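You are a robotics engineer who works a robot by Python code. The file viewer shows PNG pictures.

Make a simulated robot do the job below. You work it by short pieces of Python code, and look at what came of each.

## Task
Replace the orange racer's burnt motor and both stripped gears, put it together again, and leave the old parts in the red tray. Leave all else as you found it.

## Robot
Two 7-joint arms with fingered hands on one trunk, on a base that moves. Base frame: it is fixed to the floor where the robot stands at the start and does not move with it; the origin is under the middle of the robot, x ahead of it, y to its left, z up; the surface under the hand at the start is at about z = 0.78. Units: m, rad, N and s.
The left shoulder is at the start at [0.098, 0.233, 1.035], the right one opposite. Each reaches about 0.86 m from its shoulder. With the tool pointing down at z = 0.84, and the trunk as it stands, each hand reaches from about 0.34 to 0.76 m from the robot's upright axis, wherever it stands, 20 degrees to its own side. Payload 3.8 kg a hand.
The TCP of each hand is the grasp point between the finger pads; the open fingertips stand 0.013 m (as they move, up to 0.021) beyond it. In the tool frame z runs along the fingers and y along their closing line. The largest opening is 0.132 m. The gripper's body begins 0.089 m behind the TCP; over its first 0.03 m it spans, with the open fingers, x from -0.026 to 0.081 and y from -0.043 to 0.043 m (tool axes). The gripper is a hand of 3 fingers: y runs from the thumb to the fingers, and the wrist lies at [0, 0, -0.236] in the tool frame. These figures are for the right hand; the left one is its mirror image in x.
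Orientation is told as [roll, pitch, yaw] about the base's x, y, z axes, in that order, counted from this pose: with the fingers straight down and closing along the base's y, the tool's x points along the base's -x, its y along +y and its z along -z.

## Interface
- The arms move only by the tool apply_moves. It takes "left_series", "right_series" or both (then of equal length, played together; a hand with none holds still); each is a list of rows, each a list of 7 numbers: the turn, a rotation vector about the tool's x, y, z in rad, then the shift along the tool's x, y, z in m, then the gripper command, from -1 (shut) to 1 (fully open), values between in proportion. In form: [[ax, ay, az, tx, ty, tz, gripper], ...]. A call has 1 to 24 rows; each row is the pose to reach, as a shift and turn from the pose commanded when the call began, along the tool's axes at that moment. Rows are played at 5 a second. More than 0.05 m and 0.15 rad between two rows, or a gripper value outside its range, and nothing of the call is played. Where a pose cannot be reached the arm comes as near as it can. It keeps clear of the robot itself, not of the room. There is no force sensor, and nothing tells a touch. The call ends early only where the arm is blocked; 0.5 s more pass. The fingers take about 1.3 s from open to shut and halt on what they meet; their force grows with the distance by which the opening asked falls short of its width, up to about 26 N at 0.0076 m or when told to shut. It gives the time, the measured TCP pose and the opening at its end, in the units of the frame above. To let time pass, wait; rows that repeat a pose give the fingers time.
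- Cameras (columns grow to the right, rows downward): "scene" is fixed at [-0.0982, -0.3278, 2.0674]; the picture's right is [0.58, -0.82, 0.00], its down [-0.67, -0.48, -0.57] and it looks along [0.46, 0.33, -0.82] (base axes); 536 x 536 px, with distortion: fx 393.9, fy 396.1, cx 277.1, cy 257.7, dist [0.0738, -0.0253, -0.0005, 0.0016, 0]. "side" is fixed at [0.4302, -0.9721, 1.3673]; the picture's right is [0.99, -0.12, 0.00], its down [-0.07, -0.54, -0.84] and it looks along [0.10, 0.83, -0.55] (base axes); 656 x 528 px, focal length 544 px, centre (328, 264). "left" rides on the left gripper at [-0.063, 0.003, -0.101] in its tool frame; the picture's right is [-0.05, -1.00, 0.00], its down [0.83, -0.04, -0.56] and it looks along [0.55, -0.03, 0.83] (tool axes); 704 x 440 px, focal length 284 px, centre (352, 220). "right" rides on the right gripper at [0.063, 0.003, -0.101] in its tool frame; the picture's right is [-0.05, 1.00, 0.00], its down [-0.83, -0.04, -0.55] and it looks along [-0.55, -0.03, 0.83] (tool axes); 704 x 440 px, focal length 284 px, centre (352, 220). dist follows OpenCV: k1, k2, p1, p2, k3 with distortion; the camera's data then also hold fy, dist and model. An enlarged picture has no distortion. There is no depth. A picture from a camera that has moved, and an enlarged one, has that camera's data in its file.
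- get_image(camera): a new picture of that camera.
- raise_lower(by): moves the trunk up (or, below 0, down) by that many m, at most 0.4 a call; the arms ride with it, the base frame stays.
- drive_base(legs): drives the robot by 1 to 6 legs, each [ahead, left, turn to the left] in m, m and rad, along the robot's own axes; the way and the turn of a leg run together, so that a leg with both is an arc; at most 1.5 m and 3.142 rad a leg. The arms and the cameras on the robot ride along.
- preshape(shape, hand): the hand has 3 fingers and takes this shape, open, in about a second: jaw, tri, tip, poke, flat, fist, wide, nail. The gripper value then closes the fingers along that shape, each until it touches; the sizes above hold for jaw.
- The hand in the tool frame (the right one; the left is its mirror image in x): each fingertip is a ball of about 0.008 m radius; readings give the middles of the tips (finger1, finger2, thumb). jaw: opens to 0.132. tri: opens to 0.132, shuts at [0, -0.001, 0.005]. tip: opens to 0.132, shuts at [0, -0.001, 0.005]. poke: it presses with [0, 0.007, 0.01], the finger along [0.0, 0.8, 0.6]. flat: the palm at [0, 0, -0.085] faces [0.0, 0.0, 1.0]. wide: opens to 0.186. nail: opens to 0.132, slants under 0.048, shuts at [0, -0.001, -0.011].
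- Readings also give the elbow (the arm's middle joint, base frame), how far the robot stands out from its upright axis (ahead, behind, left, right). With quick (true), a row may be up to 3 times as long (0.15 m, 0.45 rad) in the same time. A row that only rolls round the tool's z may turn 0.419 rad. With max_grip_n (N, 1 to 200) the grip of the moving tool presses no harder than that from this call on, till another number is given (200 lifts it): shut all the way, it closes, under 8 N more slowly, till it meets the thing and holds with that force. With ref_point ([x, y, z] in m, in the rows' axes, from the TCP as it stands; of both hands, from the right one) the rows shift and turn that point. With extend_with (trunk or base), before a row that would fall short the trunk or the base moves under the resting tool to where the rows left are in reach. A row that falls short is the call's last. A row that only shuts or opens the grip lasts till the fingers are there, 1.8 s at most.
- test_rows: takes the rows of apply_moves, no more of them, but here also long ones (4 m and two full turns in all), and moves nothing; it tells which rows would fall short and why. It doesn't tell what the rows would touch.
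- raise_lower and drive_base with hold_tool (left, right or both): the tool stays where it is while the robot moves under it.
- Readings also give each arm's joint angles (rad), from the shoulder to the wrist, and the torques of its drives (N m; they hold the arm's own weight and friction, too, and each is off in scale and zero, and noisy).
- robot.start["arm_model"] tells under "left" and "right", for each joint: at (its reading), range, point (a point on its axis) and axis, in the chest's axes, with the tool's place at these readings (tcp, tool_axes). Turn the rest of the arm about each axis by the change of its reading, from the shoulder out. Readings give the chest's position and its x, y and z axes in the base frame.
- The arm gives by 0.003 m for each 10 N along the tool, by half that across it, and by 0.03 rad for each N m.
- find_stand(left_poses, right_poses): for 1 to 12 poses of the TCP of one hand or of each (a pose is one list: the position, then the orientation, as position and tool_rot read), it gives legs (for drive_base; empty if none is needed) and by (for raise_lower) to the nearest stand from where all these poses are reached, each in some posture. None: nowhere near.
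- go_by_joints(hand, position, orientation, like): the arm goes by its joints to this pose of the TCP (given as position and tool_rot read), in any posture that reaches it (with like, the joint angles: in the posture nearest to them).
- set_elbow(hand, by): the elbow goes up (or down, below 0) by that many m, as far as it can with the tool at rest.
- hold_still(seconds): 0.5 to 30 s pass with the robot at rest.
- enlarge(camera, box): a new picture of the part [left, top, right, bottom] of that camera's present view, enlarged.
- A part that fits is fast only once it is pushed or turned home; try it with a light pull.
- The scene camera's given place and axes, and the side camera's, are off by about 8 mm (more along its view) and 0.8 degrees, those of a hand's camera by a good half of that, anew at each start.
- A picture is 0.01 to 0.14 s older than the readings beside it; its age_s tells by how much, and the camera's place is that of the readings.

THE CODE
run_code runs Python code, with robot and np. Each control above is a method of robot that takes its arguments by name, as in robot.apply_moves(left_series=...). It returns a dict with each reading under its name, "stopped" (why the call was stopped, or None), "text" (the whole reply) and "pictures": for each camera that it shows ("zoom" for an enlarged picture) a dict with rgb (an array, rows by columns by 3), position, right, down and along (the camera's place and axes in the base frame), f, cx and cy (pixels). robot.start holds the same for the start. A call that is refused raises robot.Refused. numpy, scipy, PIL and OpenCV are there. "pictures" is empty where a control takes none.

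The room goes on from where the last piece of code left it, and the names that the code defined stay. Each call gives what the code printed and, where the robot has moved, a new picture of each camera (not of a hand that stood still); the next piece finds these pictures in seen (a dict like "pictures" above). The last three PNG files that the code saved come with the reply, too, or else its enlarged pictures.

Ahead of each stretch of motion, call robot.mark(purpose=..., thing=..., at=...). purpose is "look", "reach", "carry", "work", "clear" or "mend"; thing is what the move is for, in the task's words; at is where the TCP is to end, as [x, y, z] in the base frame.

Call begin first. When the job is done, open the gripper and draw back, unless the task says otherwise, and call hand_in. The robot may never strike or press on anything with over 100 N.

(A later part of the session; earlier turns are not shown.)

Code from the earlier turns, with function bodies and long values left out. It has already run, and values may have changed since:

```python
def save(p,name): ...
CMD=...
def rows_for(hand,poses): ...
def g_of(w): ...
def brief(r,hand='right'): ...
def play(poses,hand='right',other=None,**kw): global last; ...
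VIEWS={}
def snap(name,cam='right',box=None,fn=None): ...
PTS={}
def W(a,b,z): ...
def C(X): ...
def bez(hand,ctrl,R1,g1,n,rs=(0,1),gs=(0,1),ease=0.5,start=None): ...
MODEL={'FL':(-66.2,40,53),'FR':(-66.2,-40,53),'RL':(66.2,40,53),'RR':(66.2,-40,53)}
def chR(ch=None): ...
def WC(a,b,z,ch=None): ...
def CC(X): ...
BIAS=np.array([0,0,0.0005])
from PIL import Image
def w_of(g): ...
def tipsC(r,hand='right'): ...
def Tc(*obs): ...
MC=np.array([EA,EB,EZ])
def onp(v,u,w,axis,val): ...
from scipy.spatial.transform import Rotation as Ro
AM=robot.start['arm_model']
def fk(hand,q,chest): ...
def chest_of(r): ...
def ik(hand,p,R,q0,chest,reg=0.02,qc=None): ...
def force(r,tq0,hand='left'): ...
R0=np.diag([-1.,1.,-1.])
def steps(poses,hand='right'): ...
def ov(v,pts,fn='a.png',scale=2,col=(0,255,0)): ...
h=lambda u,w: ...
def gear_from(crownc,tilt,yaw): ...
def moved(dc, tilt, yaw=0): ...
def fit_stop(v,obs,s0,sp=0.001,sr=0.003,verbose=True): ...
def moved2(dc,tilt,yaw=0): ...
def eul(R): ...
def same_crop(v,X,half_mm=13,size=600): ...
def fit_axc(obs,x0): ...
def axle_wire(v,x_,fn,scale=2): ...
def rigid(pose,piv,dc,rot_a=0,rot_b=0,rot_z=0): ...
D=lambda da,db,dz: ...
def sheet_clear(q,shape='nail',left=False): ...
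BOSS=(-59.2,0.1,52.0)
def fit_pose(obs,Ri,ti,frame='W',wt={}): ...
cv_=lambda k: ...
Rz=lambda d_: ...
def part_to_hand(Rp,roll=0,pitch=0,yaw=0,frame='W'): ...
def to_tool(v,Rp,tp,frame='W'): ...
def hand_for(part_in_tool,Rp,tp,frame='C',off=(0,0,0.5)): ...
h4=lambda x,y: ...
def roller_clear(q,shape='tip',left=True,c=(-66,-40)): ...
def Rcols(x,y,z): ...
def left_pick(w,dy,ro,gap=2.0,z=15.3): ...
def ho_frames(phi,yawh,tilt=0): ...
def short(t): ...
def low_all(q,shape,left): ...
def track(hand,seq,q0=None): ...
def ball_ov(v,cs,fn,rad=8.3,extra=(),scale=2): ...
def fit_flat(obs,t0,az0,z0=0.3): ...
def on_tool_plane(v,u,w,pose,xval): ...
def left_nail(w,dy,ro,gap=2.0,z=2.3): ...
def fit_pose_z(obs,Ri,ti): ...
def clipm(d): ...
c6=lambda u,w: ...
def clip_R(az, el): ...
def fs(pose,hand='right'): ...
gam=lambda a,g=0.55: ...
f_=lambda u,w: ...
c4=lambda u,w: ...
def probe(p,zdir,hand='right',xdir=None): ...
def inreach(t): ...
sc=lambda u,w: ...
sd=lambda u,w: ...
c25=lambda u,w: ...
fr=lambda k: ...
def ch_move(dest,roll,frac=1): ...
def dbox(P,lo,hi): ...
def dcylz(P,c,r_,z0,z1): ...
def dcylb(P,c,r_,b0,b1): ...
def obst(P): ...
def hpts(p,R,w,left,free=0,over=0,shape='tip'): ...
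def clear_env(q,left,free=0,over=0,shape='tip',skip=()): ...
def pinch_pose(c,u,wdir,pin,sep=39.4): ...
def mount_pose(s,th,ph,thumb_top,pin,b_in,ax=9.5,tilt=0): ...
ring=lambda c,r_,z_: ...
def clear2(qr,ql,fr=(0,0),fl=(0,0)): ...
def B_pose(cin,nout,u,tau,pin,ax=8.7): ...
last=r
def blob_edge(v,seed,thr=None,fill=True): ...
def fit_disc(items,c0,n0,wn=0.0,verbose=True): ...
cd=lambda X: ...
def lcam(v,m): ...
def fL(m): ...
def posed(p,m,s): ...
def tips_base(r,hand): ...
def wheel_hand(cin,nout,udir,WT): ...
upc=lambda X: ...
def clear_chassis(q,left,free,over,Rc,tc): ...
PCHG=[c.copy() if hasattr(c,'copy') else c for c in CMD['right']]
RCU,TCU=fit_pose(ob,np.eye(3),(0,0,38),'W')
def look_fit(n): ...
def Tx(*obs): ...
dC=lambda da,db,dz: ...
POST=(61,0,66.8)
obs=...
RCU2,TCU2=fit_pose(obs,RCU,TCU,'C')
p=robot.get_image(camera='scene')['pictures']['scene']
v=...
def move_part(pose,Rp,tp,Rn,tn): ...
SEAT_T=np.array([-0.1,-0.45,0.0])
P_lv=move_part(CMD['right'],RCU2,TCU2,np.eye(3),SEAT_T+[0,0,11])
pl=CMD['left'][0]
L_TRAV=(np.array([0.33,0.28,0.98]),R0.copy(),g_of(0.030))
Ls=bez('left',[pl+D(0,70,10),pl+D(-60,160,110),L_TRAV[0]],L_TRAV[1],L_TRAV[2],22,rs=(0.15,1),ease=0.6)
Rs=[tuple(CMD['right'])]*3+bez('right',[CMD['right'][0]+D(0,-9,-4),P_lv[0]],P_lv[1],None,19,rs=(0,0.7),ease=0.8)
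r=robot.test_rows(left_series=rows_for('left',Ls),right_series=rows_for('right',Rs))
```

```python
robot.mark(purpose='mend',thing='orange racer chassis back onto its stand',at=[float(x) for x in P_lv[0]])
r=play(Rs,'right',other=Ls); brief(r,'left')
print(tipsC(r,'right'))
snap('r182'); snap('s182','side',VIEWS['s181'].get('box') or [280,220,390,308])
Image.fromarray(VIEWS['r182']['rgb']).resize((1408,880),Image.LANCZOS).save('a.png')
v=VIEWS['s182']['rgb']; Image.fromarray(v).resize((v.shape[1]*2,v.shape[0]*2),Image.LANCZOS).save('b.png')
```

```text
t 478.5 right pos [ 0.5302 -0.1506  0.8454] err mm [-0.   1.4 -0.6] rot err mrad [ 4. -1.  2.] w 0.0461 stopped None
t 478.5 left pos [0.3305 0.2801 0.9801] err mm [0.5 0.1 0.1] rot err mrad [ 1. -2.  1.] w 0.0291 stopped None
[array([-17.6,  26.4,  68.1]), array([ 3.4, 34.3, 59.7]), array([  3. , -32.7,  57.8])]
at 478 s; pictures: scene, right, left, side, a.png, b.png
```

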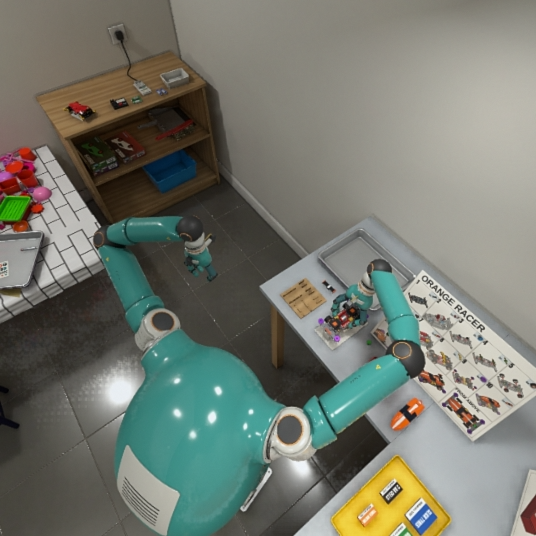

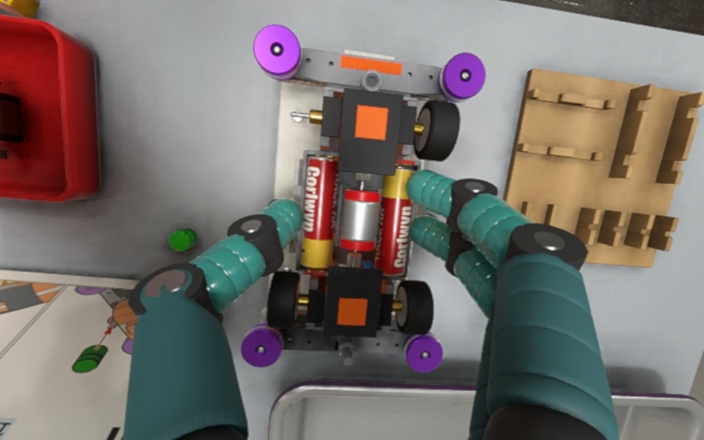

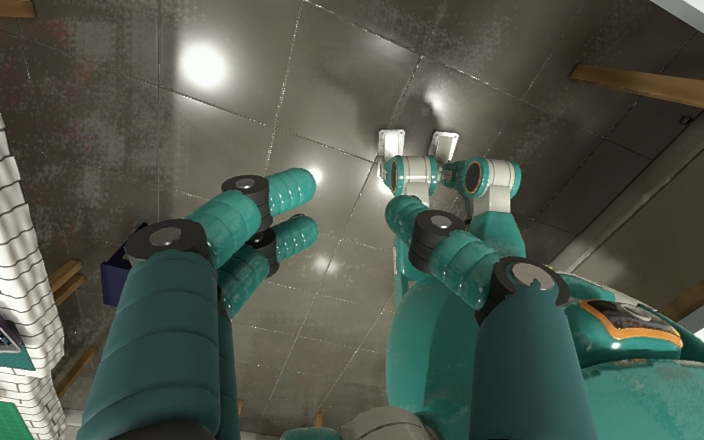

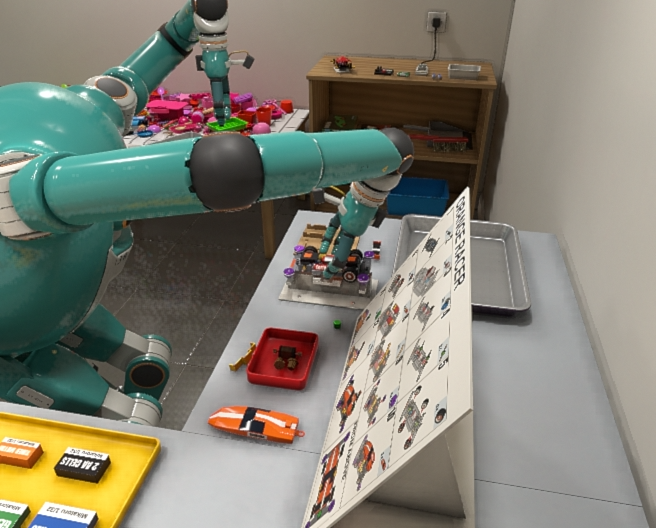

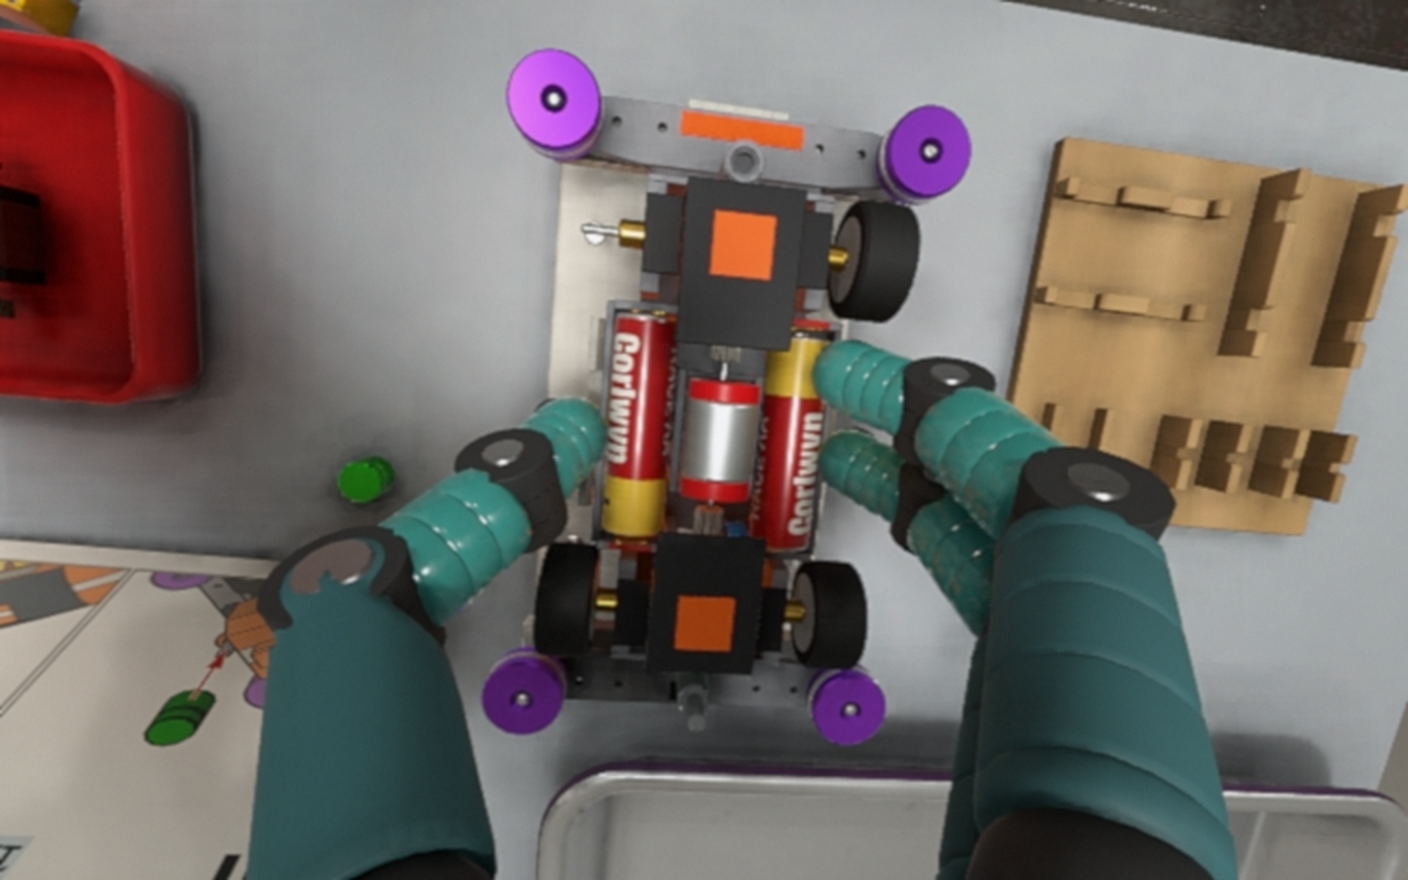

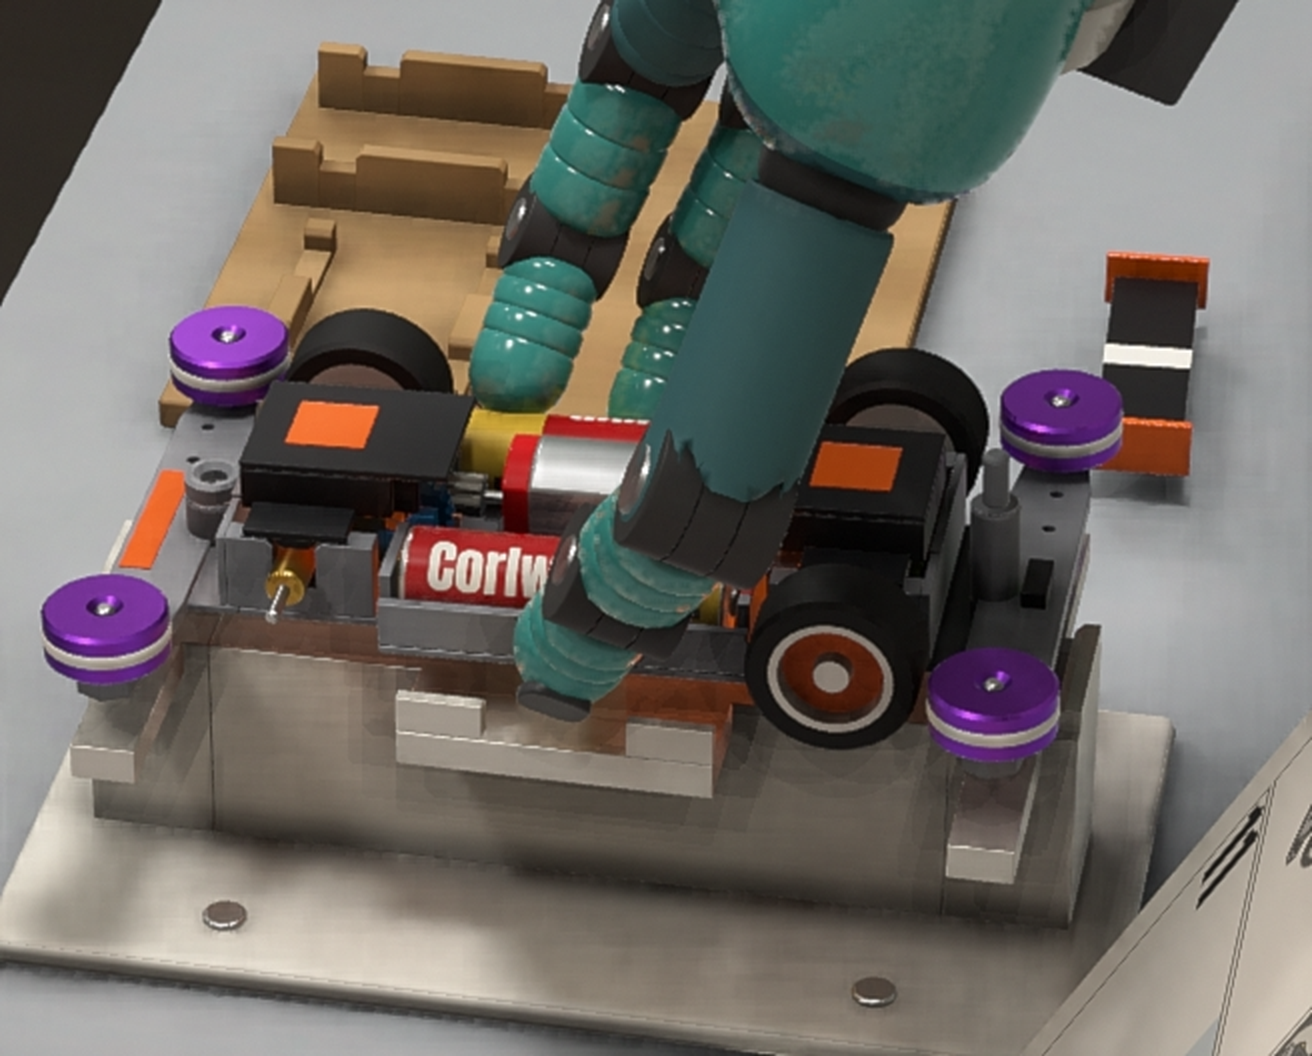

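```python
obs=[('r182',MODEL['FR'],*h(553,98)),('r182',MODEL['FL'],*h(930,151)),('r182',MODEL['RR'],*h(521,699)),('r182',MODEL['RL'],*h(850,710)),('r182',BOSS,*h(744,160)),
('s182',MODEL['FR'],*h(104,607)),('s182',MODEL['FL'],*h(227,336)),('s182',MODEL['RR'],*h(993,685)),('s182',MODEL['RL'],*h(1060,401)),('s182',BOSS,*h(210,473)),('s182',POST,*h(996,453))]
Ra,ta=fit_pose(obs,np.eye(3),[0,0,11],'C')
Rb,tb=fit_pose(obs[:5],np.eye(3),[0,0,11],'C')
Rc_,tc_=fit_pose(obs[5:],np.eye(3),[0,0,11],'C')
print(BIAS*1000)
print([ (k,np.round(C(v),1)) for k,v in PTS.items()][:40])
ov('r182',list(PTS.values()),'a.png')
```

```text
t [ 0.95 -0.46 11.33] zyx [ 0.2 -1.3 -0.3] res [-0. -1.  2. -2.  0.  1.  1.  2.  1. -0. -0.  0. -0.  0.  0. -1.  0.  0.  1.  2. -0.  2.]
t [ 1.08 -0.79 10.21] zyx [ 0.2 -1.5 -0.6] res [ 0. -0. -0. -1.  0.  0. -0.  0.  0.  1.]
t [ 0.87 -0.12 11.4 ] zyx [ 0.2 -1.2 -0.2] res [-1. -0. -0. -1.  0. -1.  0. -0.  1.  1. -0.  1.]
[0.  0.  0.5]
[('FL', array([-66.1,  39.9,  53.1])), ('FR', array([-66.3, -39.9,  53. ])), ('RL', array([66.5, 40.1, 53. ])), ('RR', array([ 66. , -40.1,  52.9])), ('scrFR', array([-50.3, -36.4,   6.7])), ('scrRR', array([ 49.8, -36.5,   6.7])), ('holeFL', array([-67. ,  18.1,  43.5])), ('holeFR', array([-65.8, -17. ,  39.1])), ('plFR', array([-85.2, -47.2,   3.3])), ('plFL', array([-85.5,  47.1,   3. ])), ('plRR', array([ 82.8, -47.8,   8.1])), ('bFL', array([ 27.3, 232.9,   5.5])), ('bFR', array([ 27. , 108.6,   4.9])), ('bNL', array([-95.6, 233.4,   3.1])), ('bNR', array([-95.9, 110.3,   1.1])), ('winFL', array([-19.8,  20.8,  68.8])), ('winFR', array([-19.7, -20.7,  68.7])), ('winRR', array([13.8, -8.6, 78. ])), ('winRL', array([13.7,  8.9, 78.3])), ('sheetBL', array([ 59.1, -80.3,   1.8])), ('c11', array([ 60. , -88.4,  13. ])), ('pin1',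 array([-20.4, 130.4,  16.5])), ('pin2', array([ 19.4, 130.4,  16.4])), ('c12', array([  59.9, -247.8,   13. ])), ('c11b', array([  59.9, -167.4,   12.9])), ('c11c', array([100.1, -88.5,  89.5])), ('c11d', array([ 102.5, -167.5,   88.1])), ('scrFL', array([-50. ,  37.1,   6.7])), ('scrRL', array([50.4, 36.8,  6.7]))]
at 478 s; pictures: a.png
```

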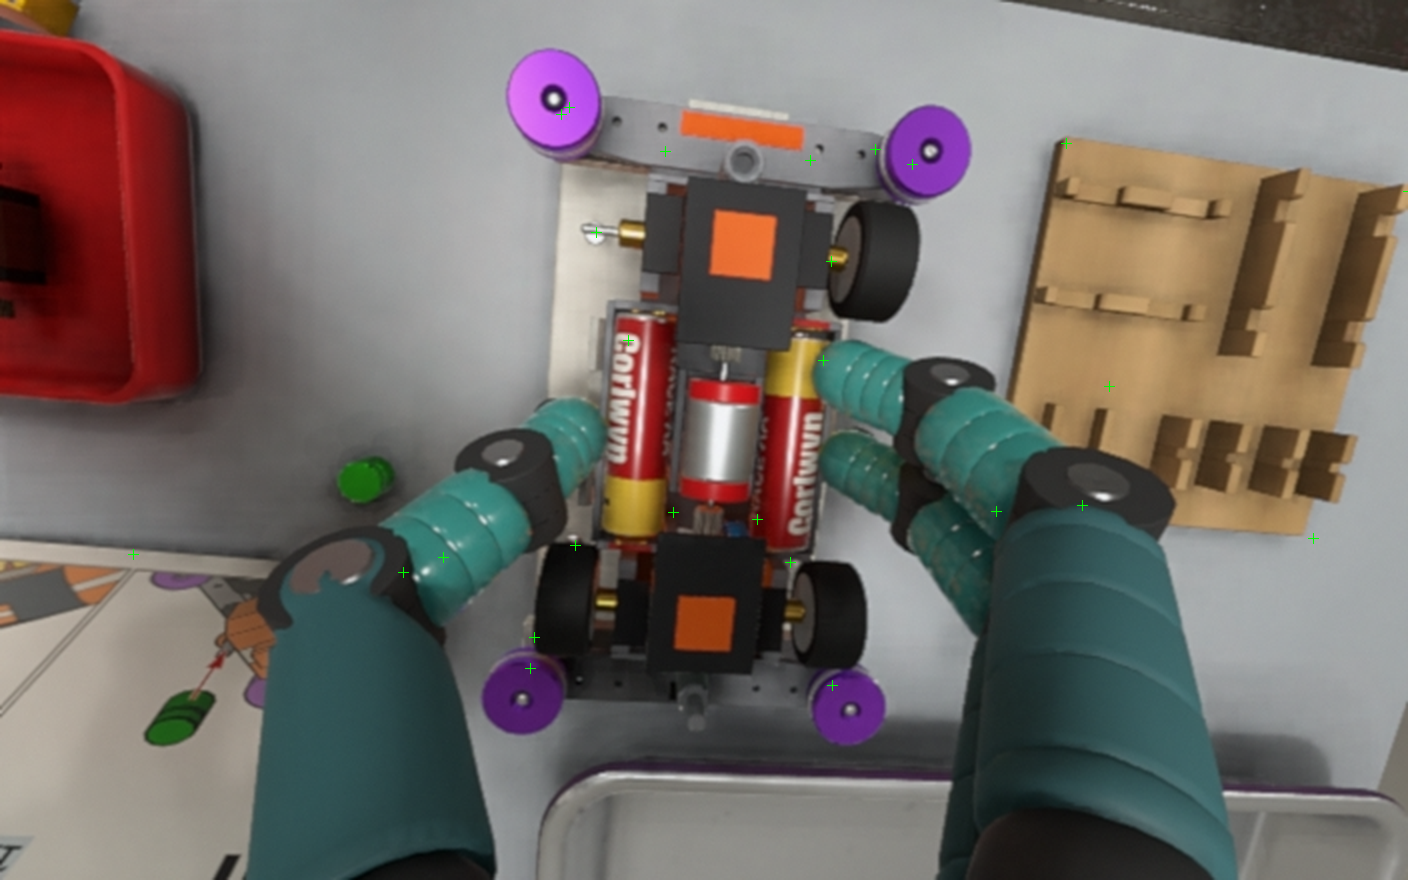

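```python
P_dn=move_part(CMD['right'],Ra,np.array([0.9,-0.3,11.3]),np.eye(3),SEAT_T+[0,0,0.0])
P_mid=move_part(CMD['right'],Ra,np.array([0.9,-0.3,11.3]),np.eye(3),SEAT_T+[0,0,7.5])
seq=bez('right',[P_mid[0]],P_mid[1],None,3)+bez('right',[P_dn[0]],P_dn[1],None,7,start=P_mid,ease=0.6)
tq0=np.array(last['right_joint torques'])
robot.mark(purpose='mend',thing='orange racer chassis back onto its stand',at=[float(x) for x in P_dn[0]])
r=play(seq,'right'); print(tipsC(r,'right'),force(r,tq0,'right'))
snap('r183'); snap('s183','side',[280,220,390,308])
Image.fromarray(VIEWS['r183']['rgb']).resize((1408,880),Image.LANCZOS).save('a.png')
ov('s183',[WC(*MODEL[k]) for k in('FL','FR','RL','RR')]+[WC(*BOSS),WC(*POST)],'b.png')
```

```text
t 480.7 right pos [ 0.5293 -0.153   0.8353] err mm [-1.  -0.6  0.7] rot err mrad [-1.  0.  4.] w 0.0466 stopped None
[array([-18. ,  23.7,  59.2]), array([ 3.1, 31.8, 49.5]), array([  2.7, -35.3,  47.6])] [ 0.1  0.5 -0.1]
at 481 s; pictures: scene, right, side, a.png, b.png
```

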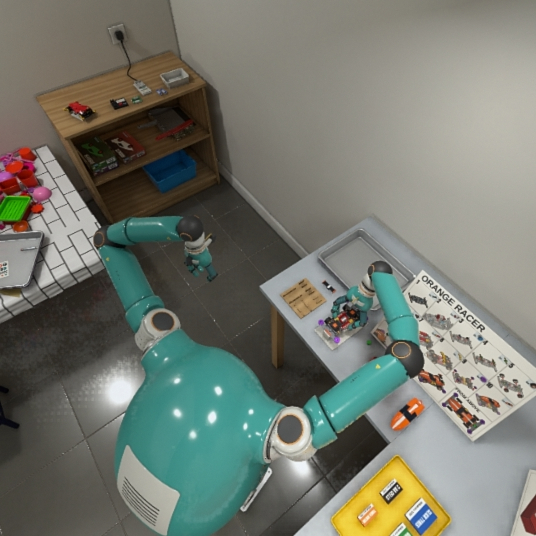

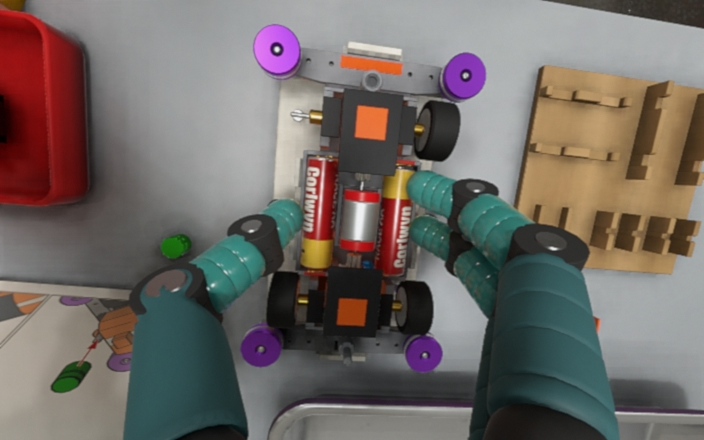

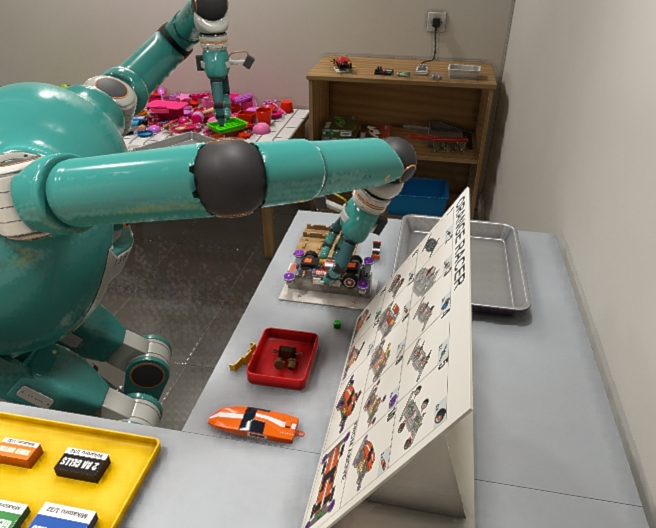

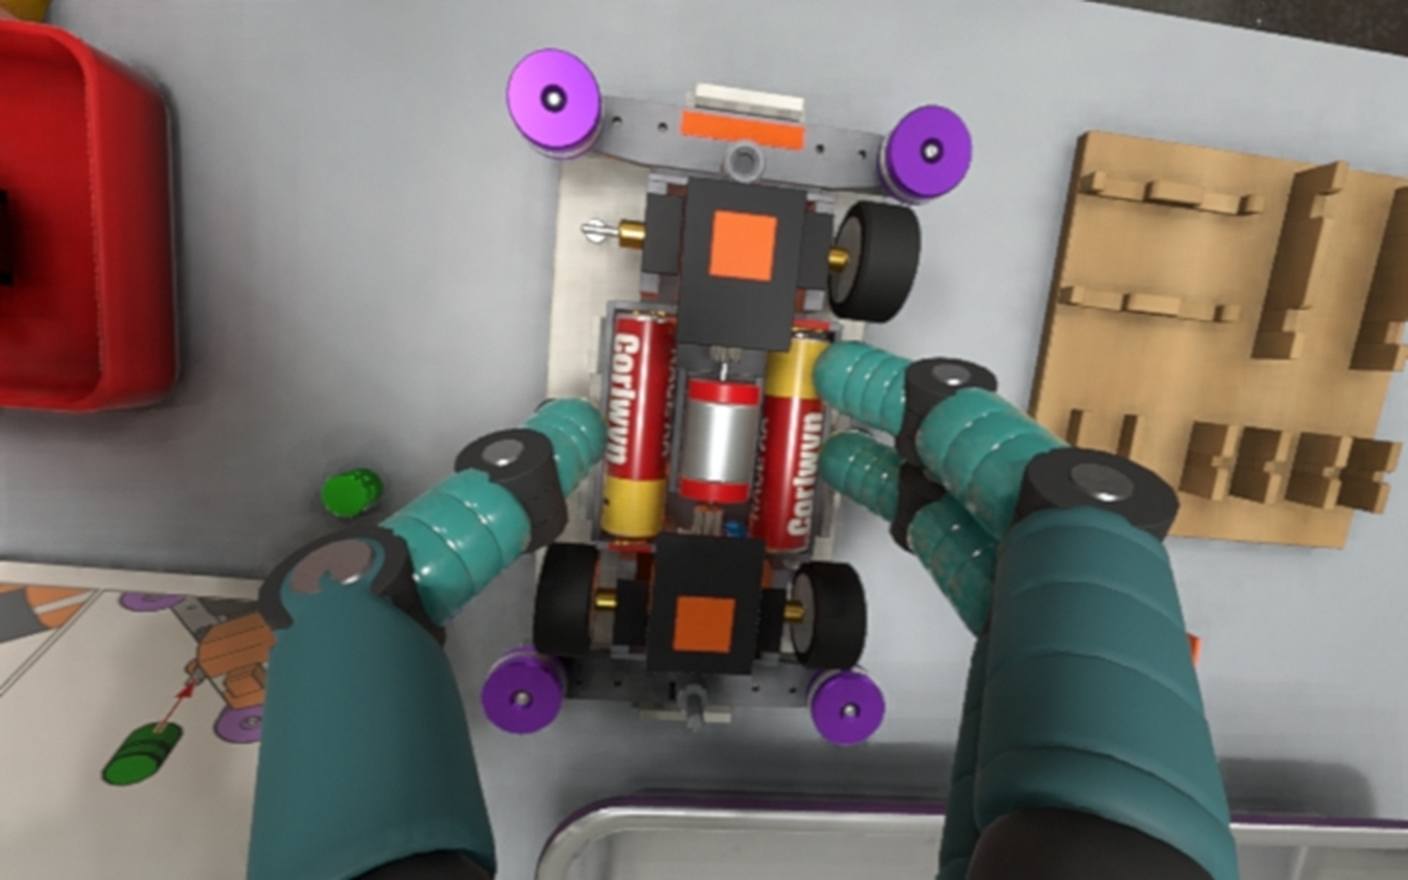

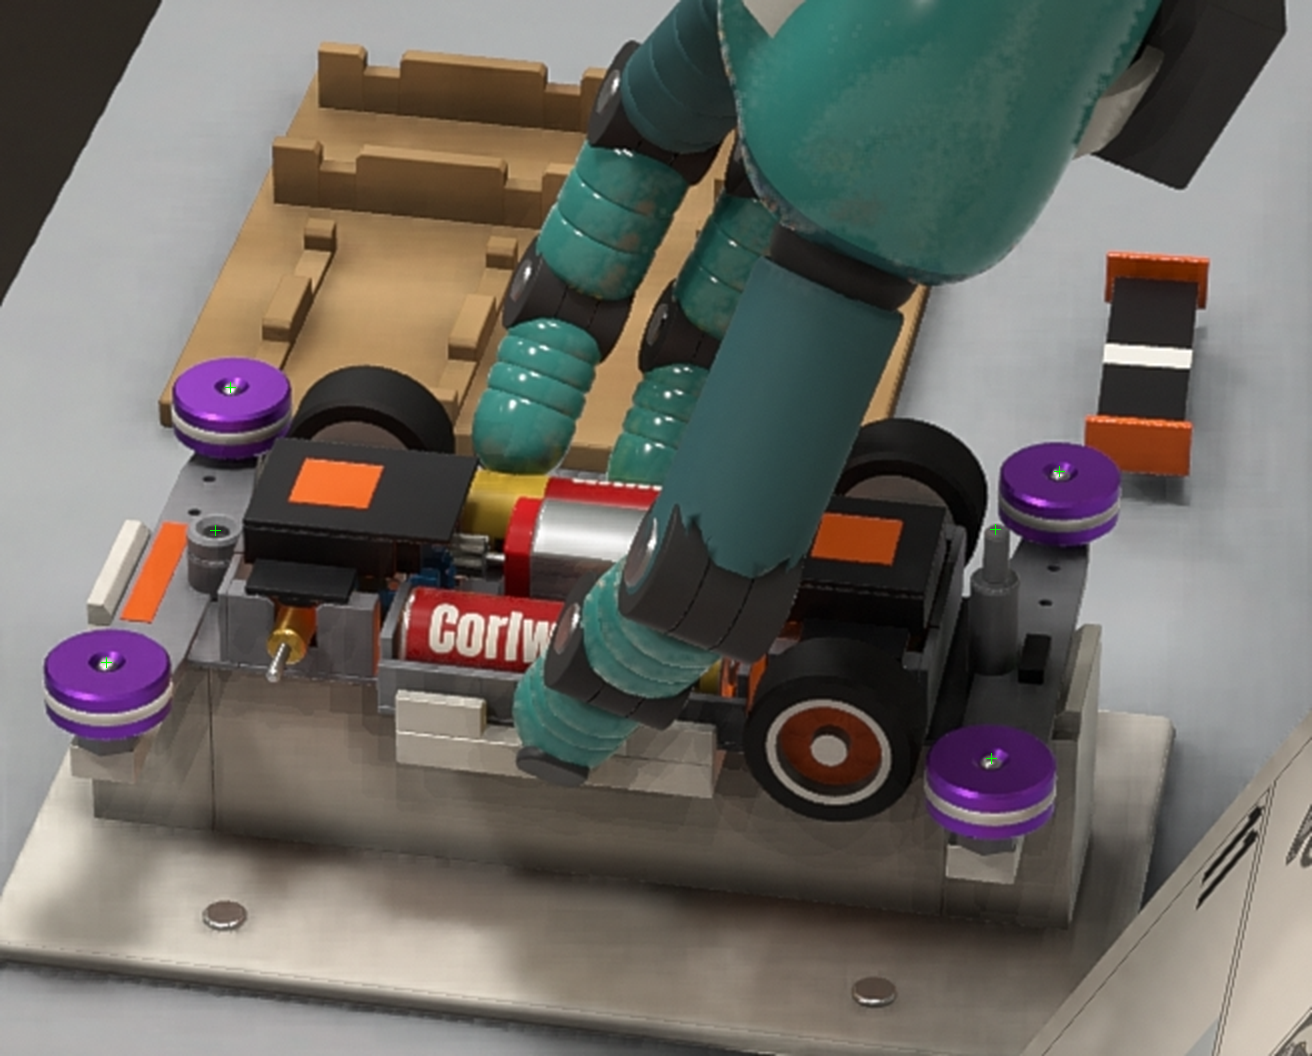

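```python
print(AM['right']['range'],AM['right']['at'])
print({k:v for k,v in last.items() if k not in('pictures','text')})
snap('s183h','side',[300,130,440,300],'a.png')
```

```text
[[-1.15192, 2.96706], [-0.40143, 2.56563], [-2.56563, 2.56563], [0.03491, 2.51327], [-2.86234, 2.86234], [-2.00713, 2.00713], [-3.00197, 3.00197]] [1.62979, 1.58668, -0.31224, 2.26648, 2.15758, -2.0101, -0.2913]
{'stopped': None, 't': 480.7, 'left_position': [0.3306, 0.28, 0.9801], 'left_tool_rot': [0.001, 0.0, 0.001], 'left_grip_width': 0.0291, 'left_shape': 'tip', 'left_fingertips': [[-0.0118, 0.0229, 0.0051], [0.0113, 0.0219, 0.0047], [-0.0004, -0.0242, 0.0037]], 'left_joint angles': [1.674, 1.71, -0.398, 2.302, -0.946, 1.918, -0.356], 'left_joint torques': [6.03, 8.2, 2.69, -4.13, -0.02, -0.08, 0.01], 'left_elbow': [0.2118, 0.5304, 1.0979], 'right_position': [0.5293, -0.153, 0.8353], 'right_tool_rot': [0.12, 0.428, -0.112], 'right_grip_width': 0.0466, 'right_shape': 'tip', 'right_fingertips': [[0.0125, 0.0294, 0.005], [-0.0118, 0.0333, 0.005], [-0.0006, -0.0328, 0.0043]], 'right_joint angles': [2.251, 1.004, -1.758, 1.314, 2.299, -1.555, -0.759], 'right_joint torques': [11.86, 2.27, 4.77, -2.39, 0.31, -0.24, -0.03], 'right_elbow': [0.3866, -0.3638, 1.1034], "right joints allow a turn about the tool's z of": [4.014, -2.269], 'trunk travel left (down, up)': [-0.325, 0.157], 'robot x, y, heading': [-0.0001, -0.0021, 0.001], 'stands out': [0.685, 0.284, 0.595, 0.442], 'chest position': [0.0518, 0.0, 1.0247], 'chest axes': [[0.8575, 0.0, -0.5145], [0.0, 1.0, 0.0], [0.5145, 0.0, 0.8575]]}
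at 481 s; pictures: a.png
```

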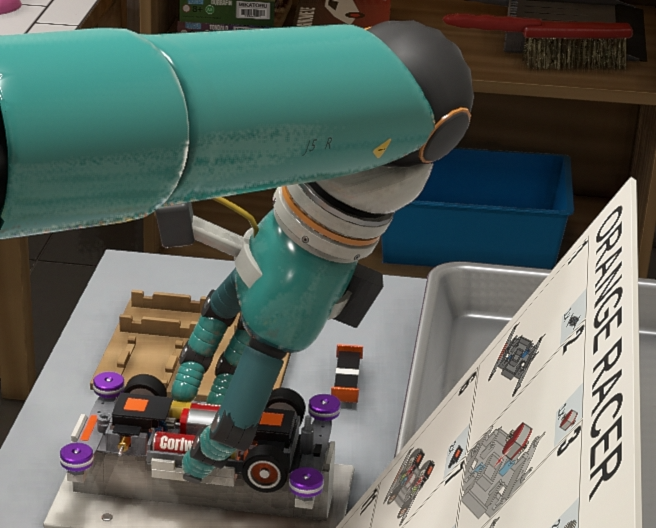

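```python
snap('lW1','left',[600,70,704,170]); snap('sB1','side',[385,115,485,175])
gam(VIEWS['lW1']['rgb']).resize((VIEWS['lW1']['rgb'].shape[1]*2,VIEWS['lW1']['rgb'].shape[0]*2),Image.LANCZOS).save('a.png')
gam(VIEWS['sB1']['rgb']).resize((VIEWS['sB1']['rgb'].shape[1]*2,VIEWS['sB1']['rgb'].shape[0]*2),Image.LANCZOS).save('b.png')
snap('cB1','scene',[130,85,220,160]); gam(VIEWS['cB1']['rgb']).resize((VIEWS['cB1']['rgb'].shape[1]*2,VIEWS['cB1']['rgb'].shape[0]*2),Image.LANCZOS).save('c.png')
print([VIEWS[k]['rgb'].shape for k in('lW1','sB1','cB1')])
```

```text
[(440, 704, 3), (528, 656, 3), (536, 536, 3)]
at 481 s; pictures: a.png, b.png, c.png
```

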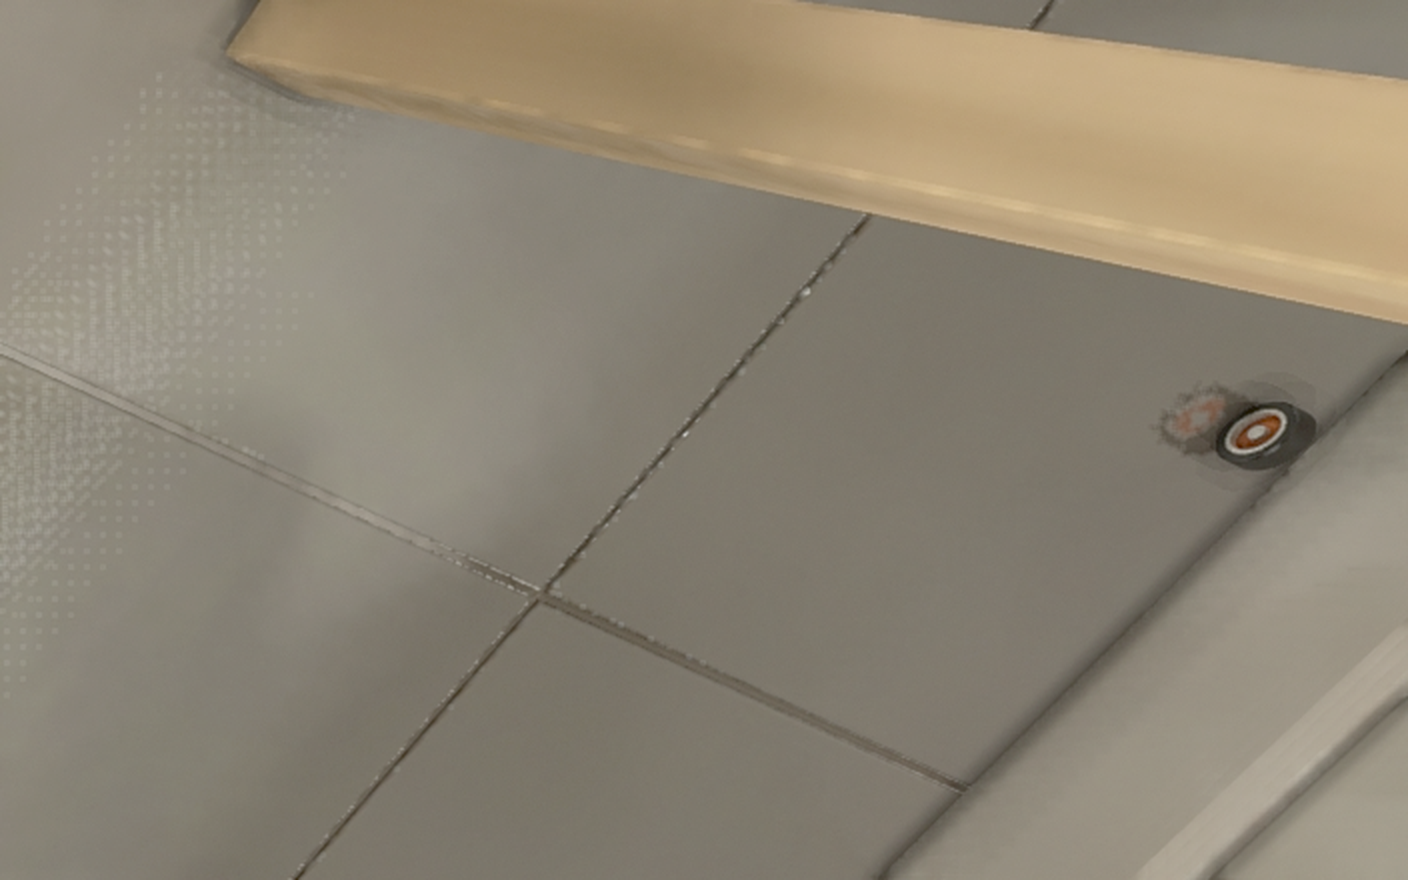

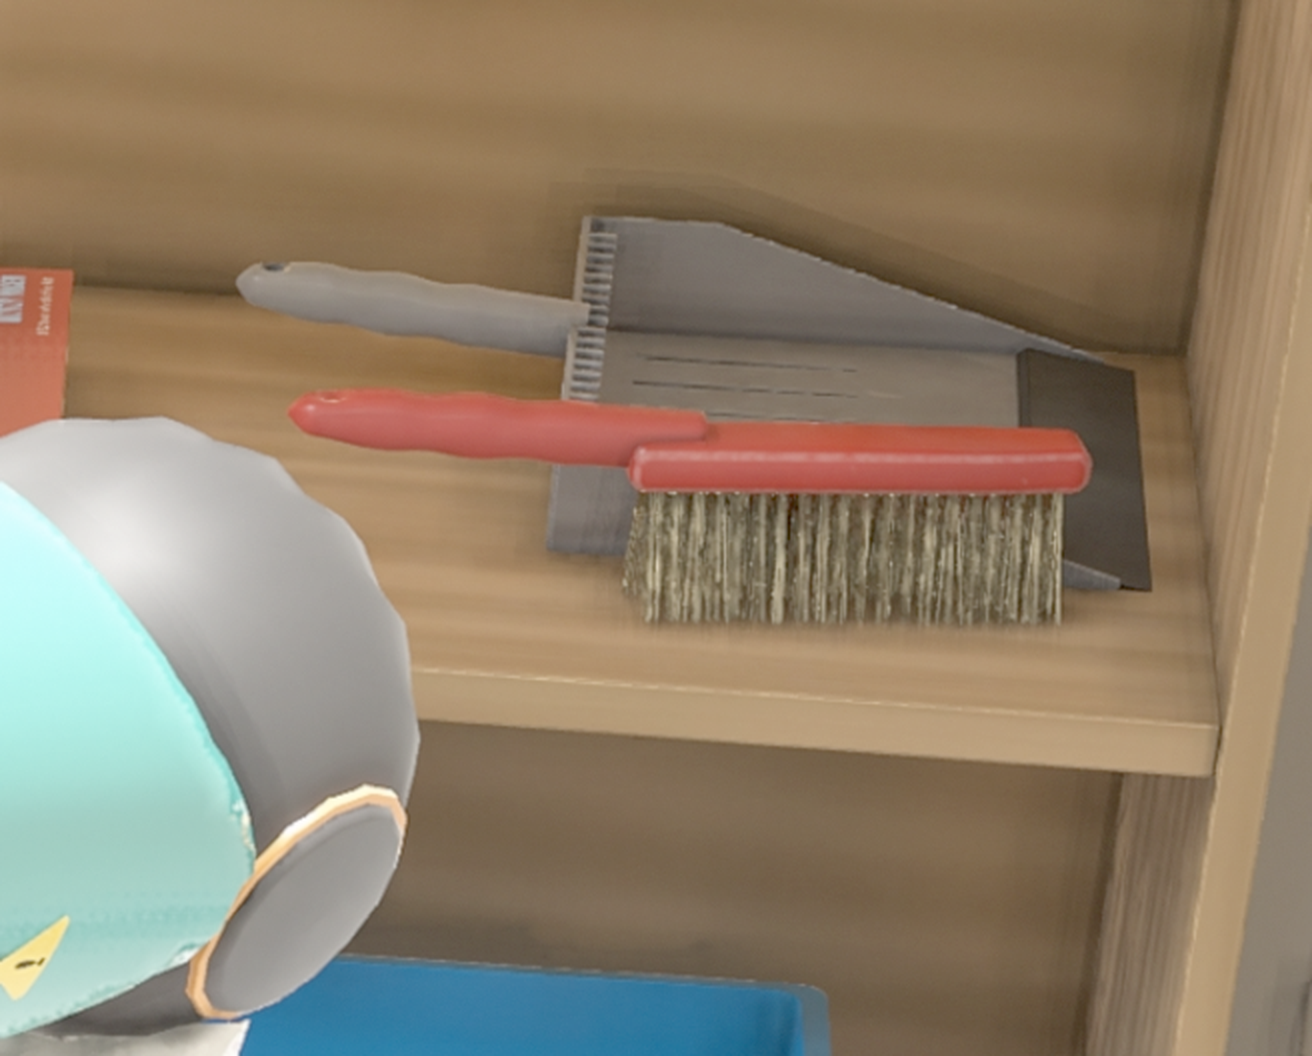

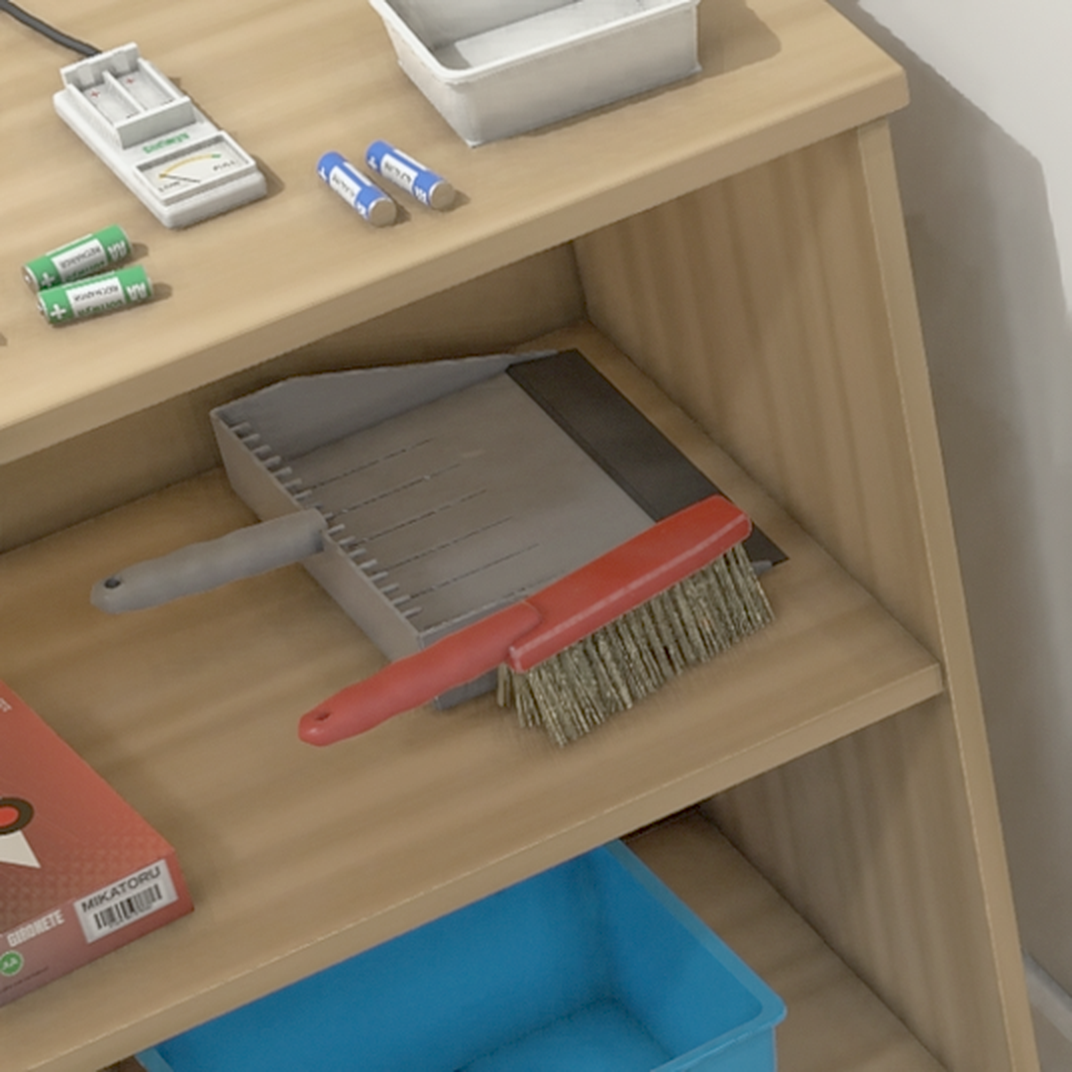

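```python
for uv in [(880,870),(965,790),(1290,465),(1400,360),(228,55),(300,100),(541,597)]: print(uv,onp('lW1',*h(*uv),2,-780))
print('wheel outer hub',onp('lW1',*h(1256,433),2,-767),'centre',onp('lW1',*h(1266,436),2,-767))
for nm,s_,c_ in [('handle end',(290,412),(300,728)),('hole',(331,397),(322,717)),('block near lower R',(1088,488),(748,535)),('block near top L',(640,449),(514,652)),('bristle near L',(645,622),(562,745)),('bristle near R',(1060,622),(775,622)),('board front top R',(1216,727),(940,665)),('pan corner',(548,550),(437,708)),('pan lip',(1150,588),(789,560)),('handle stub end',(705,425),(538,615))]:
    print(nm,Tc(('sB1',*h(*s_)),('cB1',*h(*c_))))
```

```text
(880, 870) [-274.2 -937.2 -780. ]
(965, 790) [-231.2 -939.5 -780. ]
(1290, 465) [ -74.7 -939.9 -780. ]
(1400, 360) [ -27.9 -942.  -780. ]
(228, 55) [-109.5 -388.1 -780. ]
(300, 100) [-112.1 -427.1 -780. ]
(541, 597) [-230.6 -679.6 -780. ]
wheel outer hub [ -72.6 -897.4 -767. ] centre [ -72.  -902.7 -767. ]
handle end (array([  53.3, 1700.2, -281.2]), [3.89, 3.89])
hole (array([  65.9, 1694.5, -274.3]), [1.65, 1.65])
block near lower R (array([ 334.8, 1734. , -304.2]), [0.15, 0.15])
block near top L (array([ 176.3, 1699. , -287.6]), [1.46, 1.46])
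bristle near L (array([ 185.6, 1691.1, -348. ]), [2.57, 2.57])
bristle near R (array([ 330.8, 1713.1, -346.8]), [0.67, 0.67])
board front top R (array([ 383.3, 1627.3, -348.5]), [1.58, 1.58])
pan corner (array([ 148.1, 1762.6, -350. ]), [2.2, 2.2])
pan lip (array([ 364.2, 1755.8, -347. ]), [1.19, 1.19])
handle stub end (array([ 198.3, 1710.3, -281.2]), [1.45, 1.45])
at 481 s; pictures: none, as the robot has not moved
```

```python
np.set_printoptions(precision=2,suppress=True)
TH0=np.degrees(np.arctan2(*(MC@np.array([1,0,0.]))[[1,0]])); print('table heading of base x',TH0)
def stand_chest(ab,th,cx=0.12,cz=0.70,pit=60):
    Rr=Rz(th-TH0); o=W(ab[0],ab[1],0); o[2]=0
    return o+Rr@np.array([cx,0,cz]),Rr@Ro.from_euler('y',pit,degrees=True).as_matrix()
def Rt_from(z,y):
    z=np.array(z,float)/np.linalg.norm(z); y=np.array(y,float); y-=z*(y@z); y/=np.linalg.norm(y); return Rcols(np.cross(y,z),y,z)
def trk(hand,seq,chest,q0):
    q=np.array(q0); lo,hi=np.array(AM[hand]['range']).T; mm=9; emax=0
    for p_,R_,*_ in seq:
        q,e1,e2=ik(hand,p_,R_,q,chest); mm=min(mm,np.minimum(q-lo,hi-q).min()); emax=max(emax,e1)
    _,_,pts=fk(hand,q,chest)
    return q,round(float(mm),2),round(float(emax),1),np.round(C(pts[1])),np.round(C(pts[3])),np.round(C(pts[5]))
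def lin(A,B,n):
    rv=Ro.from_matrix(A[1].T@B[1]).as_rotvec()
    return [(A[0]+(B[0]-A[0])*s,A[1]@Ro.from_rotvec(rv*s).as_matrix(),A[2]+(B[2]-A[2])*s) for s in np.arange(1,n+1)/n]
qn=np.array(last['right_joint angles']); chn=chest_of(last)
for ang in (-20,-35):
  for pos in ([0.50,-0.27,1.0],[0.55,-0.25,0.97]):
    zt=Rz(ang)@np.array([1,0,0.]); yt=np.array([0,0,1.]); Rt_=np.c_[np.cross(yt,zt),yt,zt]
    A=(CMD['right'][0]+[0,0,0.1],CMD['right'][1],0)
    out=trk('right',lin(A,(np.array(pos),Rt_,0),14),chn,qn); print(ang,pos,out)
# rake postures, all solutions
rng=np.random.default_rng(0); lo,hi=np.array(AM['right']['range']).T
def rake_pose(P1,phi,yaw,gam_=50,L=237,t=34):
    hd=np.array([np.cos(np.radians(yaw)),np.sin(np.radians(yaw)),0]); up=np.array([0,0,1.])
    d=hd*np.sin(np.radians(phi))-up*np.cos(np.radians(phi)); n=hd*np.cos(np.radians(phi))+up*np.sin(np.radians(phi))
    zt=d*np.cos(np.radians(gam_))+n*np.sin(np.radians(gam_)); yt=np.cross(hd,up)
    return (W(*(np.array(P1)+n*t/2-d*L)),Rt_from(zt,yt),-1)
chR_=stand_chest((-551,-60),17.5)
P_=rake_pose((-72,-912,-772),33,-75); print(C(P_[0]),MC@P_[1])
for i in range(10):
    o=trk('right',[P_]*4,chR_,lo+(hi-lo)*rng.random(7))
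    if o[2]<2: print(o)
```

```text
table heading of base x 17.477036181341163
-20 [0.5, -0.27, 1.0] (array([ 2.86,  0.81, -2.57,  2.51,  0.65, -1.96,  2.79]), 0.0, 50.6, array([-393., -208.,  264.]), array([-143., -188.,  469.]), array([-202.,  -60.,  205.]))
-20 [0.55, -0.25, 0.97] (array([ 2.63,  1.07, -2.4 ,  2.51,  0.27, -1.96,  2.47]), 0.0, 19.0, array([-390., -208.,  261.]), array([-108., -266.,  410.]), array([-188.,  -78.,  190.]))
-35 [0.5, -0.27, 1.0] (array([ 2.95,  0.69, -2.57,  2.51,  0.95, -1.9 ,  2.9 ]), 0.0, 29.5, array([-394., -208.,  266.]), array([-169., -156.,  492.]), array([-214.,  -43.,  219.]))
-35 [0.55, -0.25, 0.97] (array([ 2.75,  0.76, -2.45,  2.35,  0.79, -1.96,  2.75]), 0.0, 5.1, array([-392., -208.,  263.]), array([-126., -167.,  444.]), array([-177.,  -18.,  190.]))
[-101.7 -801.1 -564. ] [[ 0.03 -0.97  0.26]
 [-0.12 -0.26 -0.96]
 [ 0.99  0.   -0.12]]
(array([ 0.44,  0.98, -0.05,  1.02,  2.61,  1.2 ,  0.95]), 0.18, 0.1, array([-348., -250., -104.]), array([-328., -511., -294.]), array([-162., -574., -535.]))
(array([ 1.12,  0.38,  1.78,  1.04, -2.61, -0.24, -2.18]), 0.24, 0.1, array([-337., -244., -108.]), array([-273., -324., -415.]), array([-162., -574., -535.]))
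(array([ 0.92,  0.38,  1.42,  1.04, -1.84, -0.42, -2.6 ]), 0.4, 0.0, array([-341., -246., -108.]), array([-321., -352., -413.]), array([-162., -574., -535.]))
(array([ 1.12,  0.38,  1.78,  1.04, -2.61, -0.24, -2.18]), 0.21, 0.0, array([-337., -244., -108.]), array([-273., -324., -415.]), array([-162., -574., -535.]))
(array([ 0.84,  0.4 ,  1.26,  1.04, -1.66, -0.51, -2.64]), 0.36, 0.0, array([-342., -247., -107.]), array([-338., -368., -407.]), array([-162., -574., -535.]))
(array([1.  , 0.37, 1.56, 1.04, 1.07, 0.34, 0.63]), 0.77, 0.1, array([-339., -245., -108.]), array([-303., -339., -415.]), array([-162., -574., -535.]))
(array([ 0.61,  1.26, -0.77,  1.03, -0.06, -1.3 , -1.85]), 0.71, 0.0, array([-346., -249., -106.]), array([-254., -521., -256.]), array([-162., -574., -535.]))
(array([ 0.69,  1.31, -0.96,  1.03,  0.04, -1.3 , -1.78]), 0.71, 0.0, array([-344., -248., -106.]), array([-238., -517., -251.]), array([-162., -574., -535.]))
(array([ 1.27,  0.44,  2.07,  1.03,  2.61, -0.24, -1.39]), 0.21, 0.0, array([-335., -242., -107.]), array([-230., -314., -405.]), array([-162., -574., -535.]))
at 481 s; pictures: none, as the robot has not moved
```

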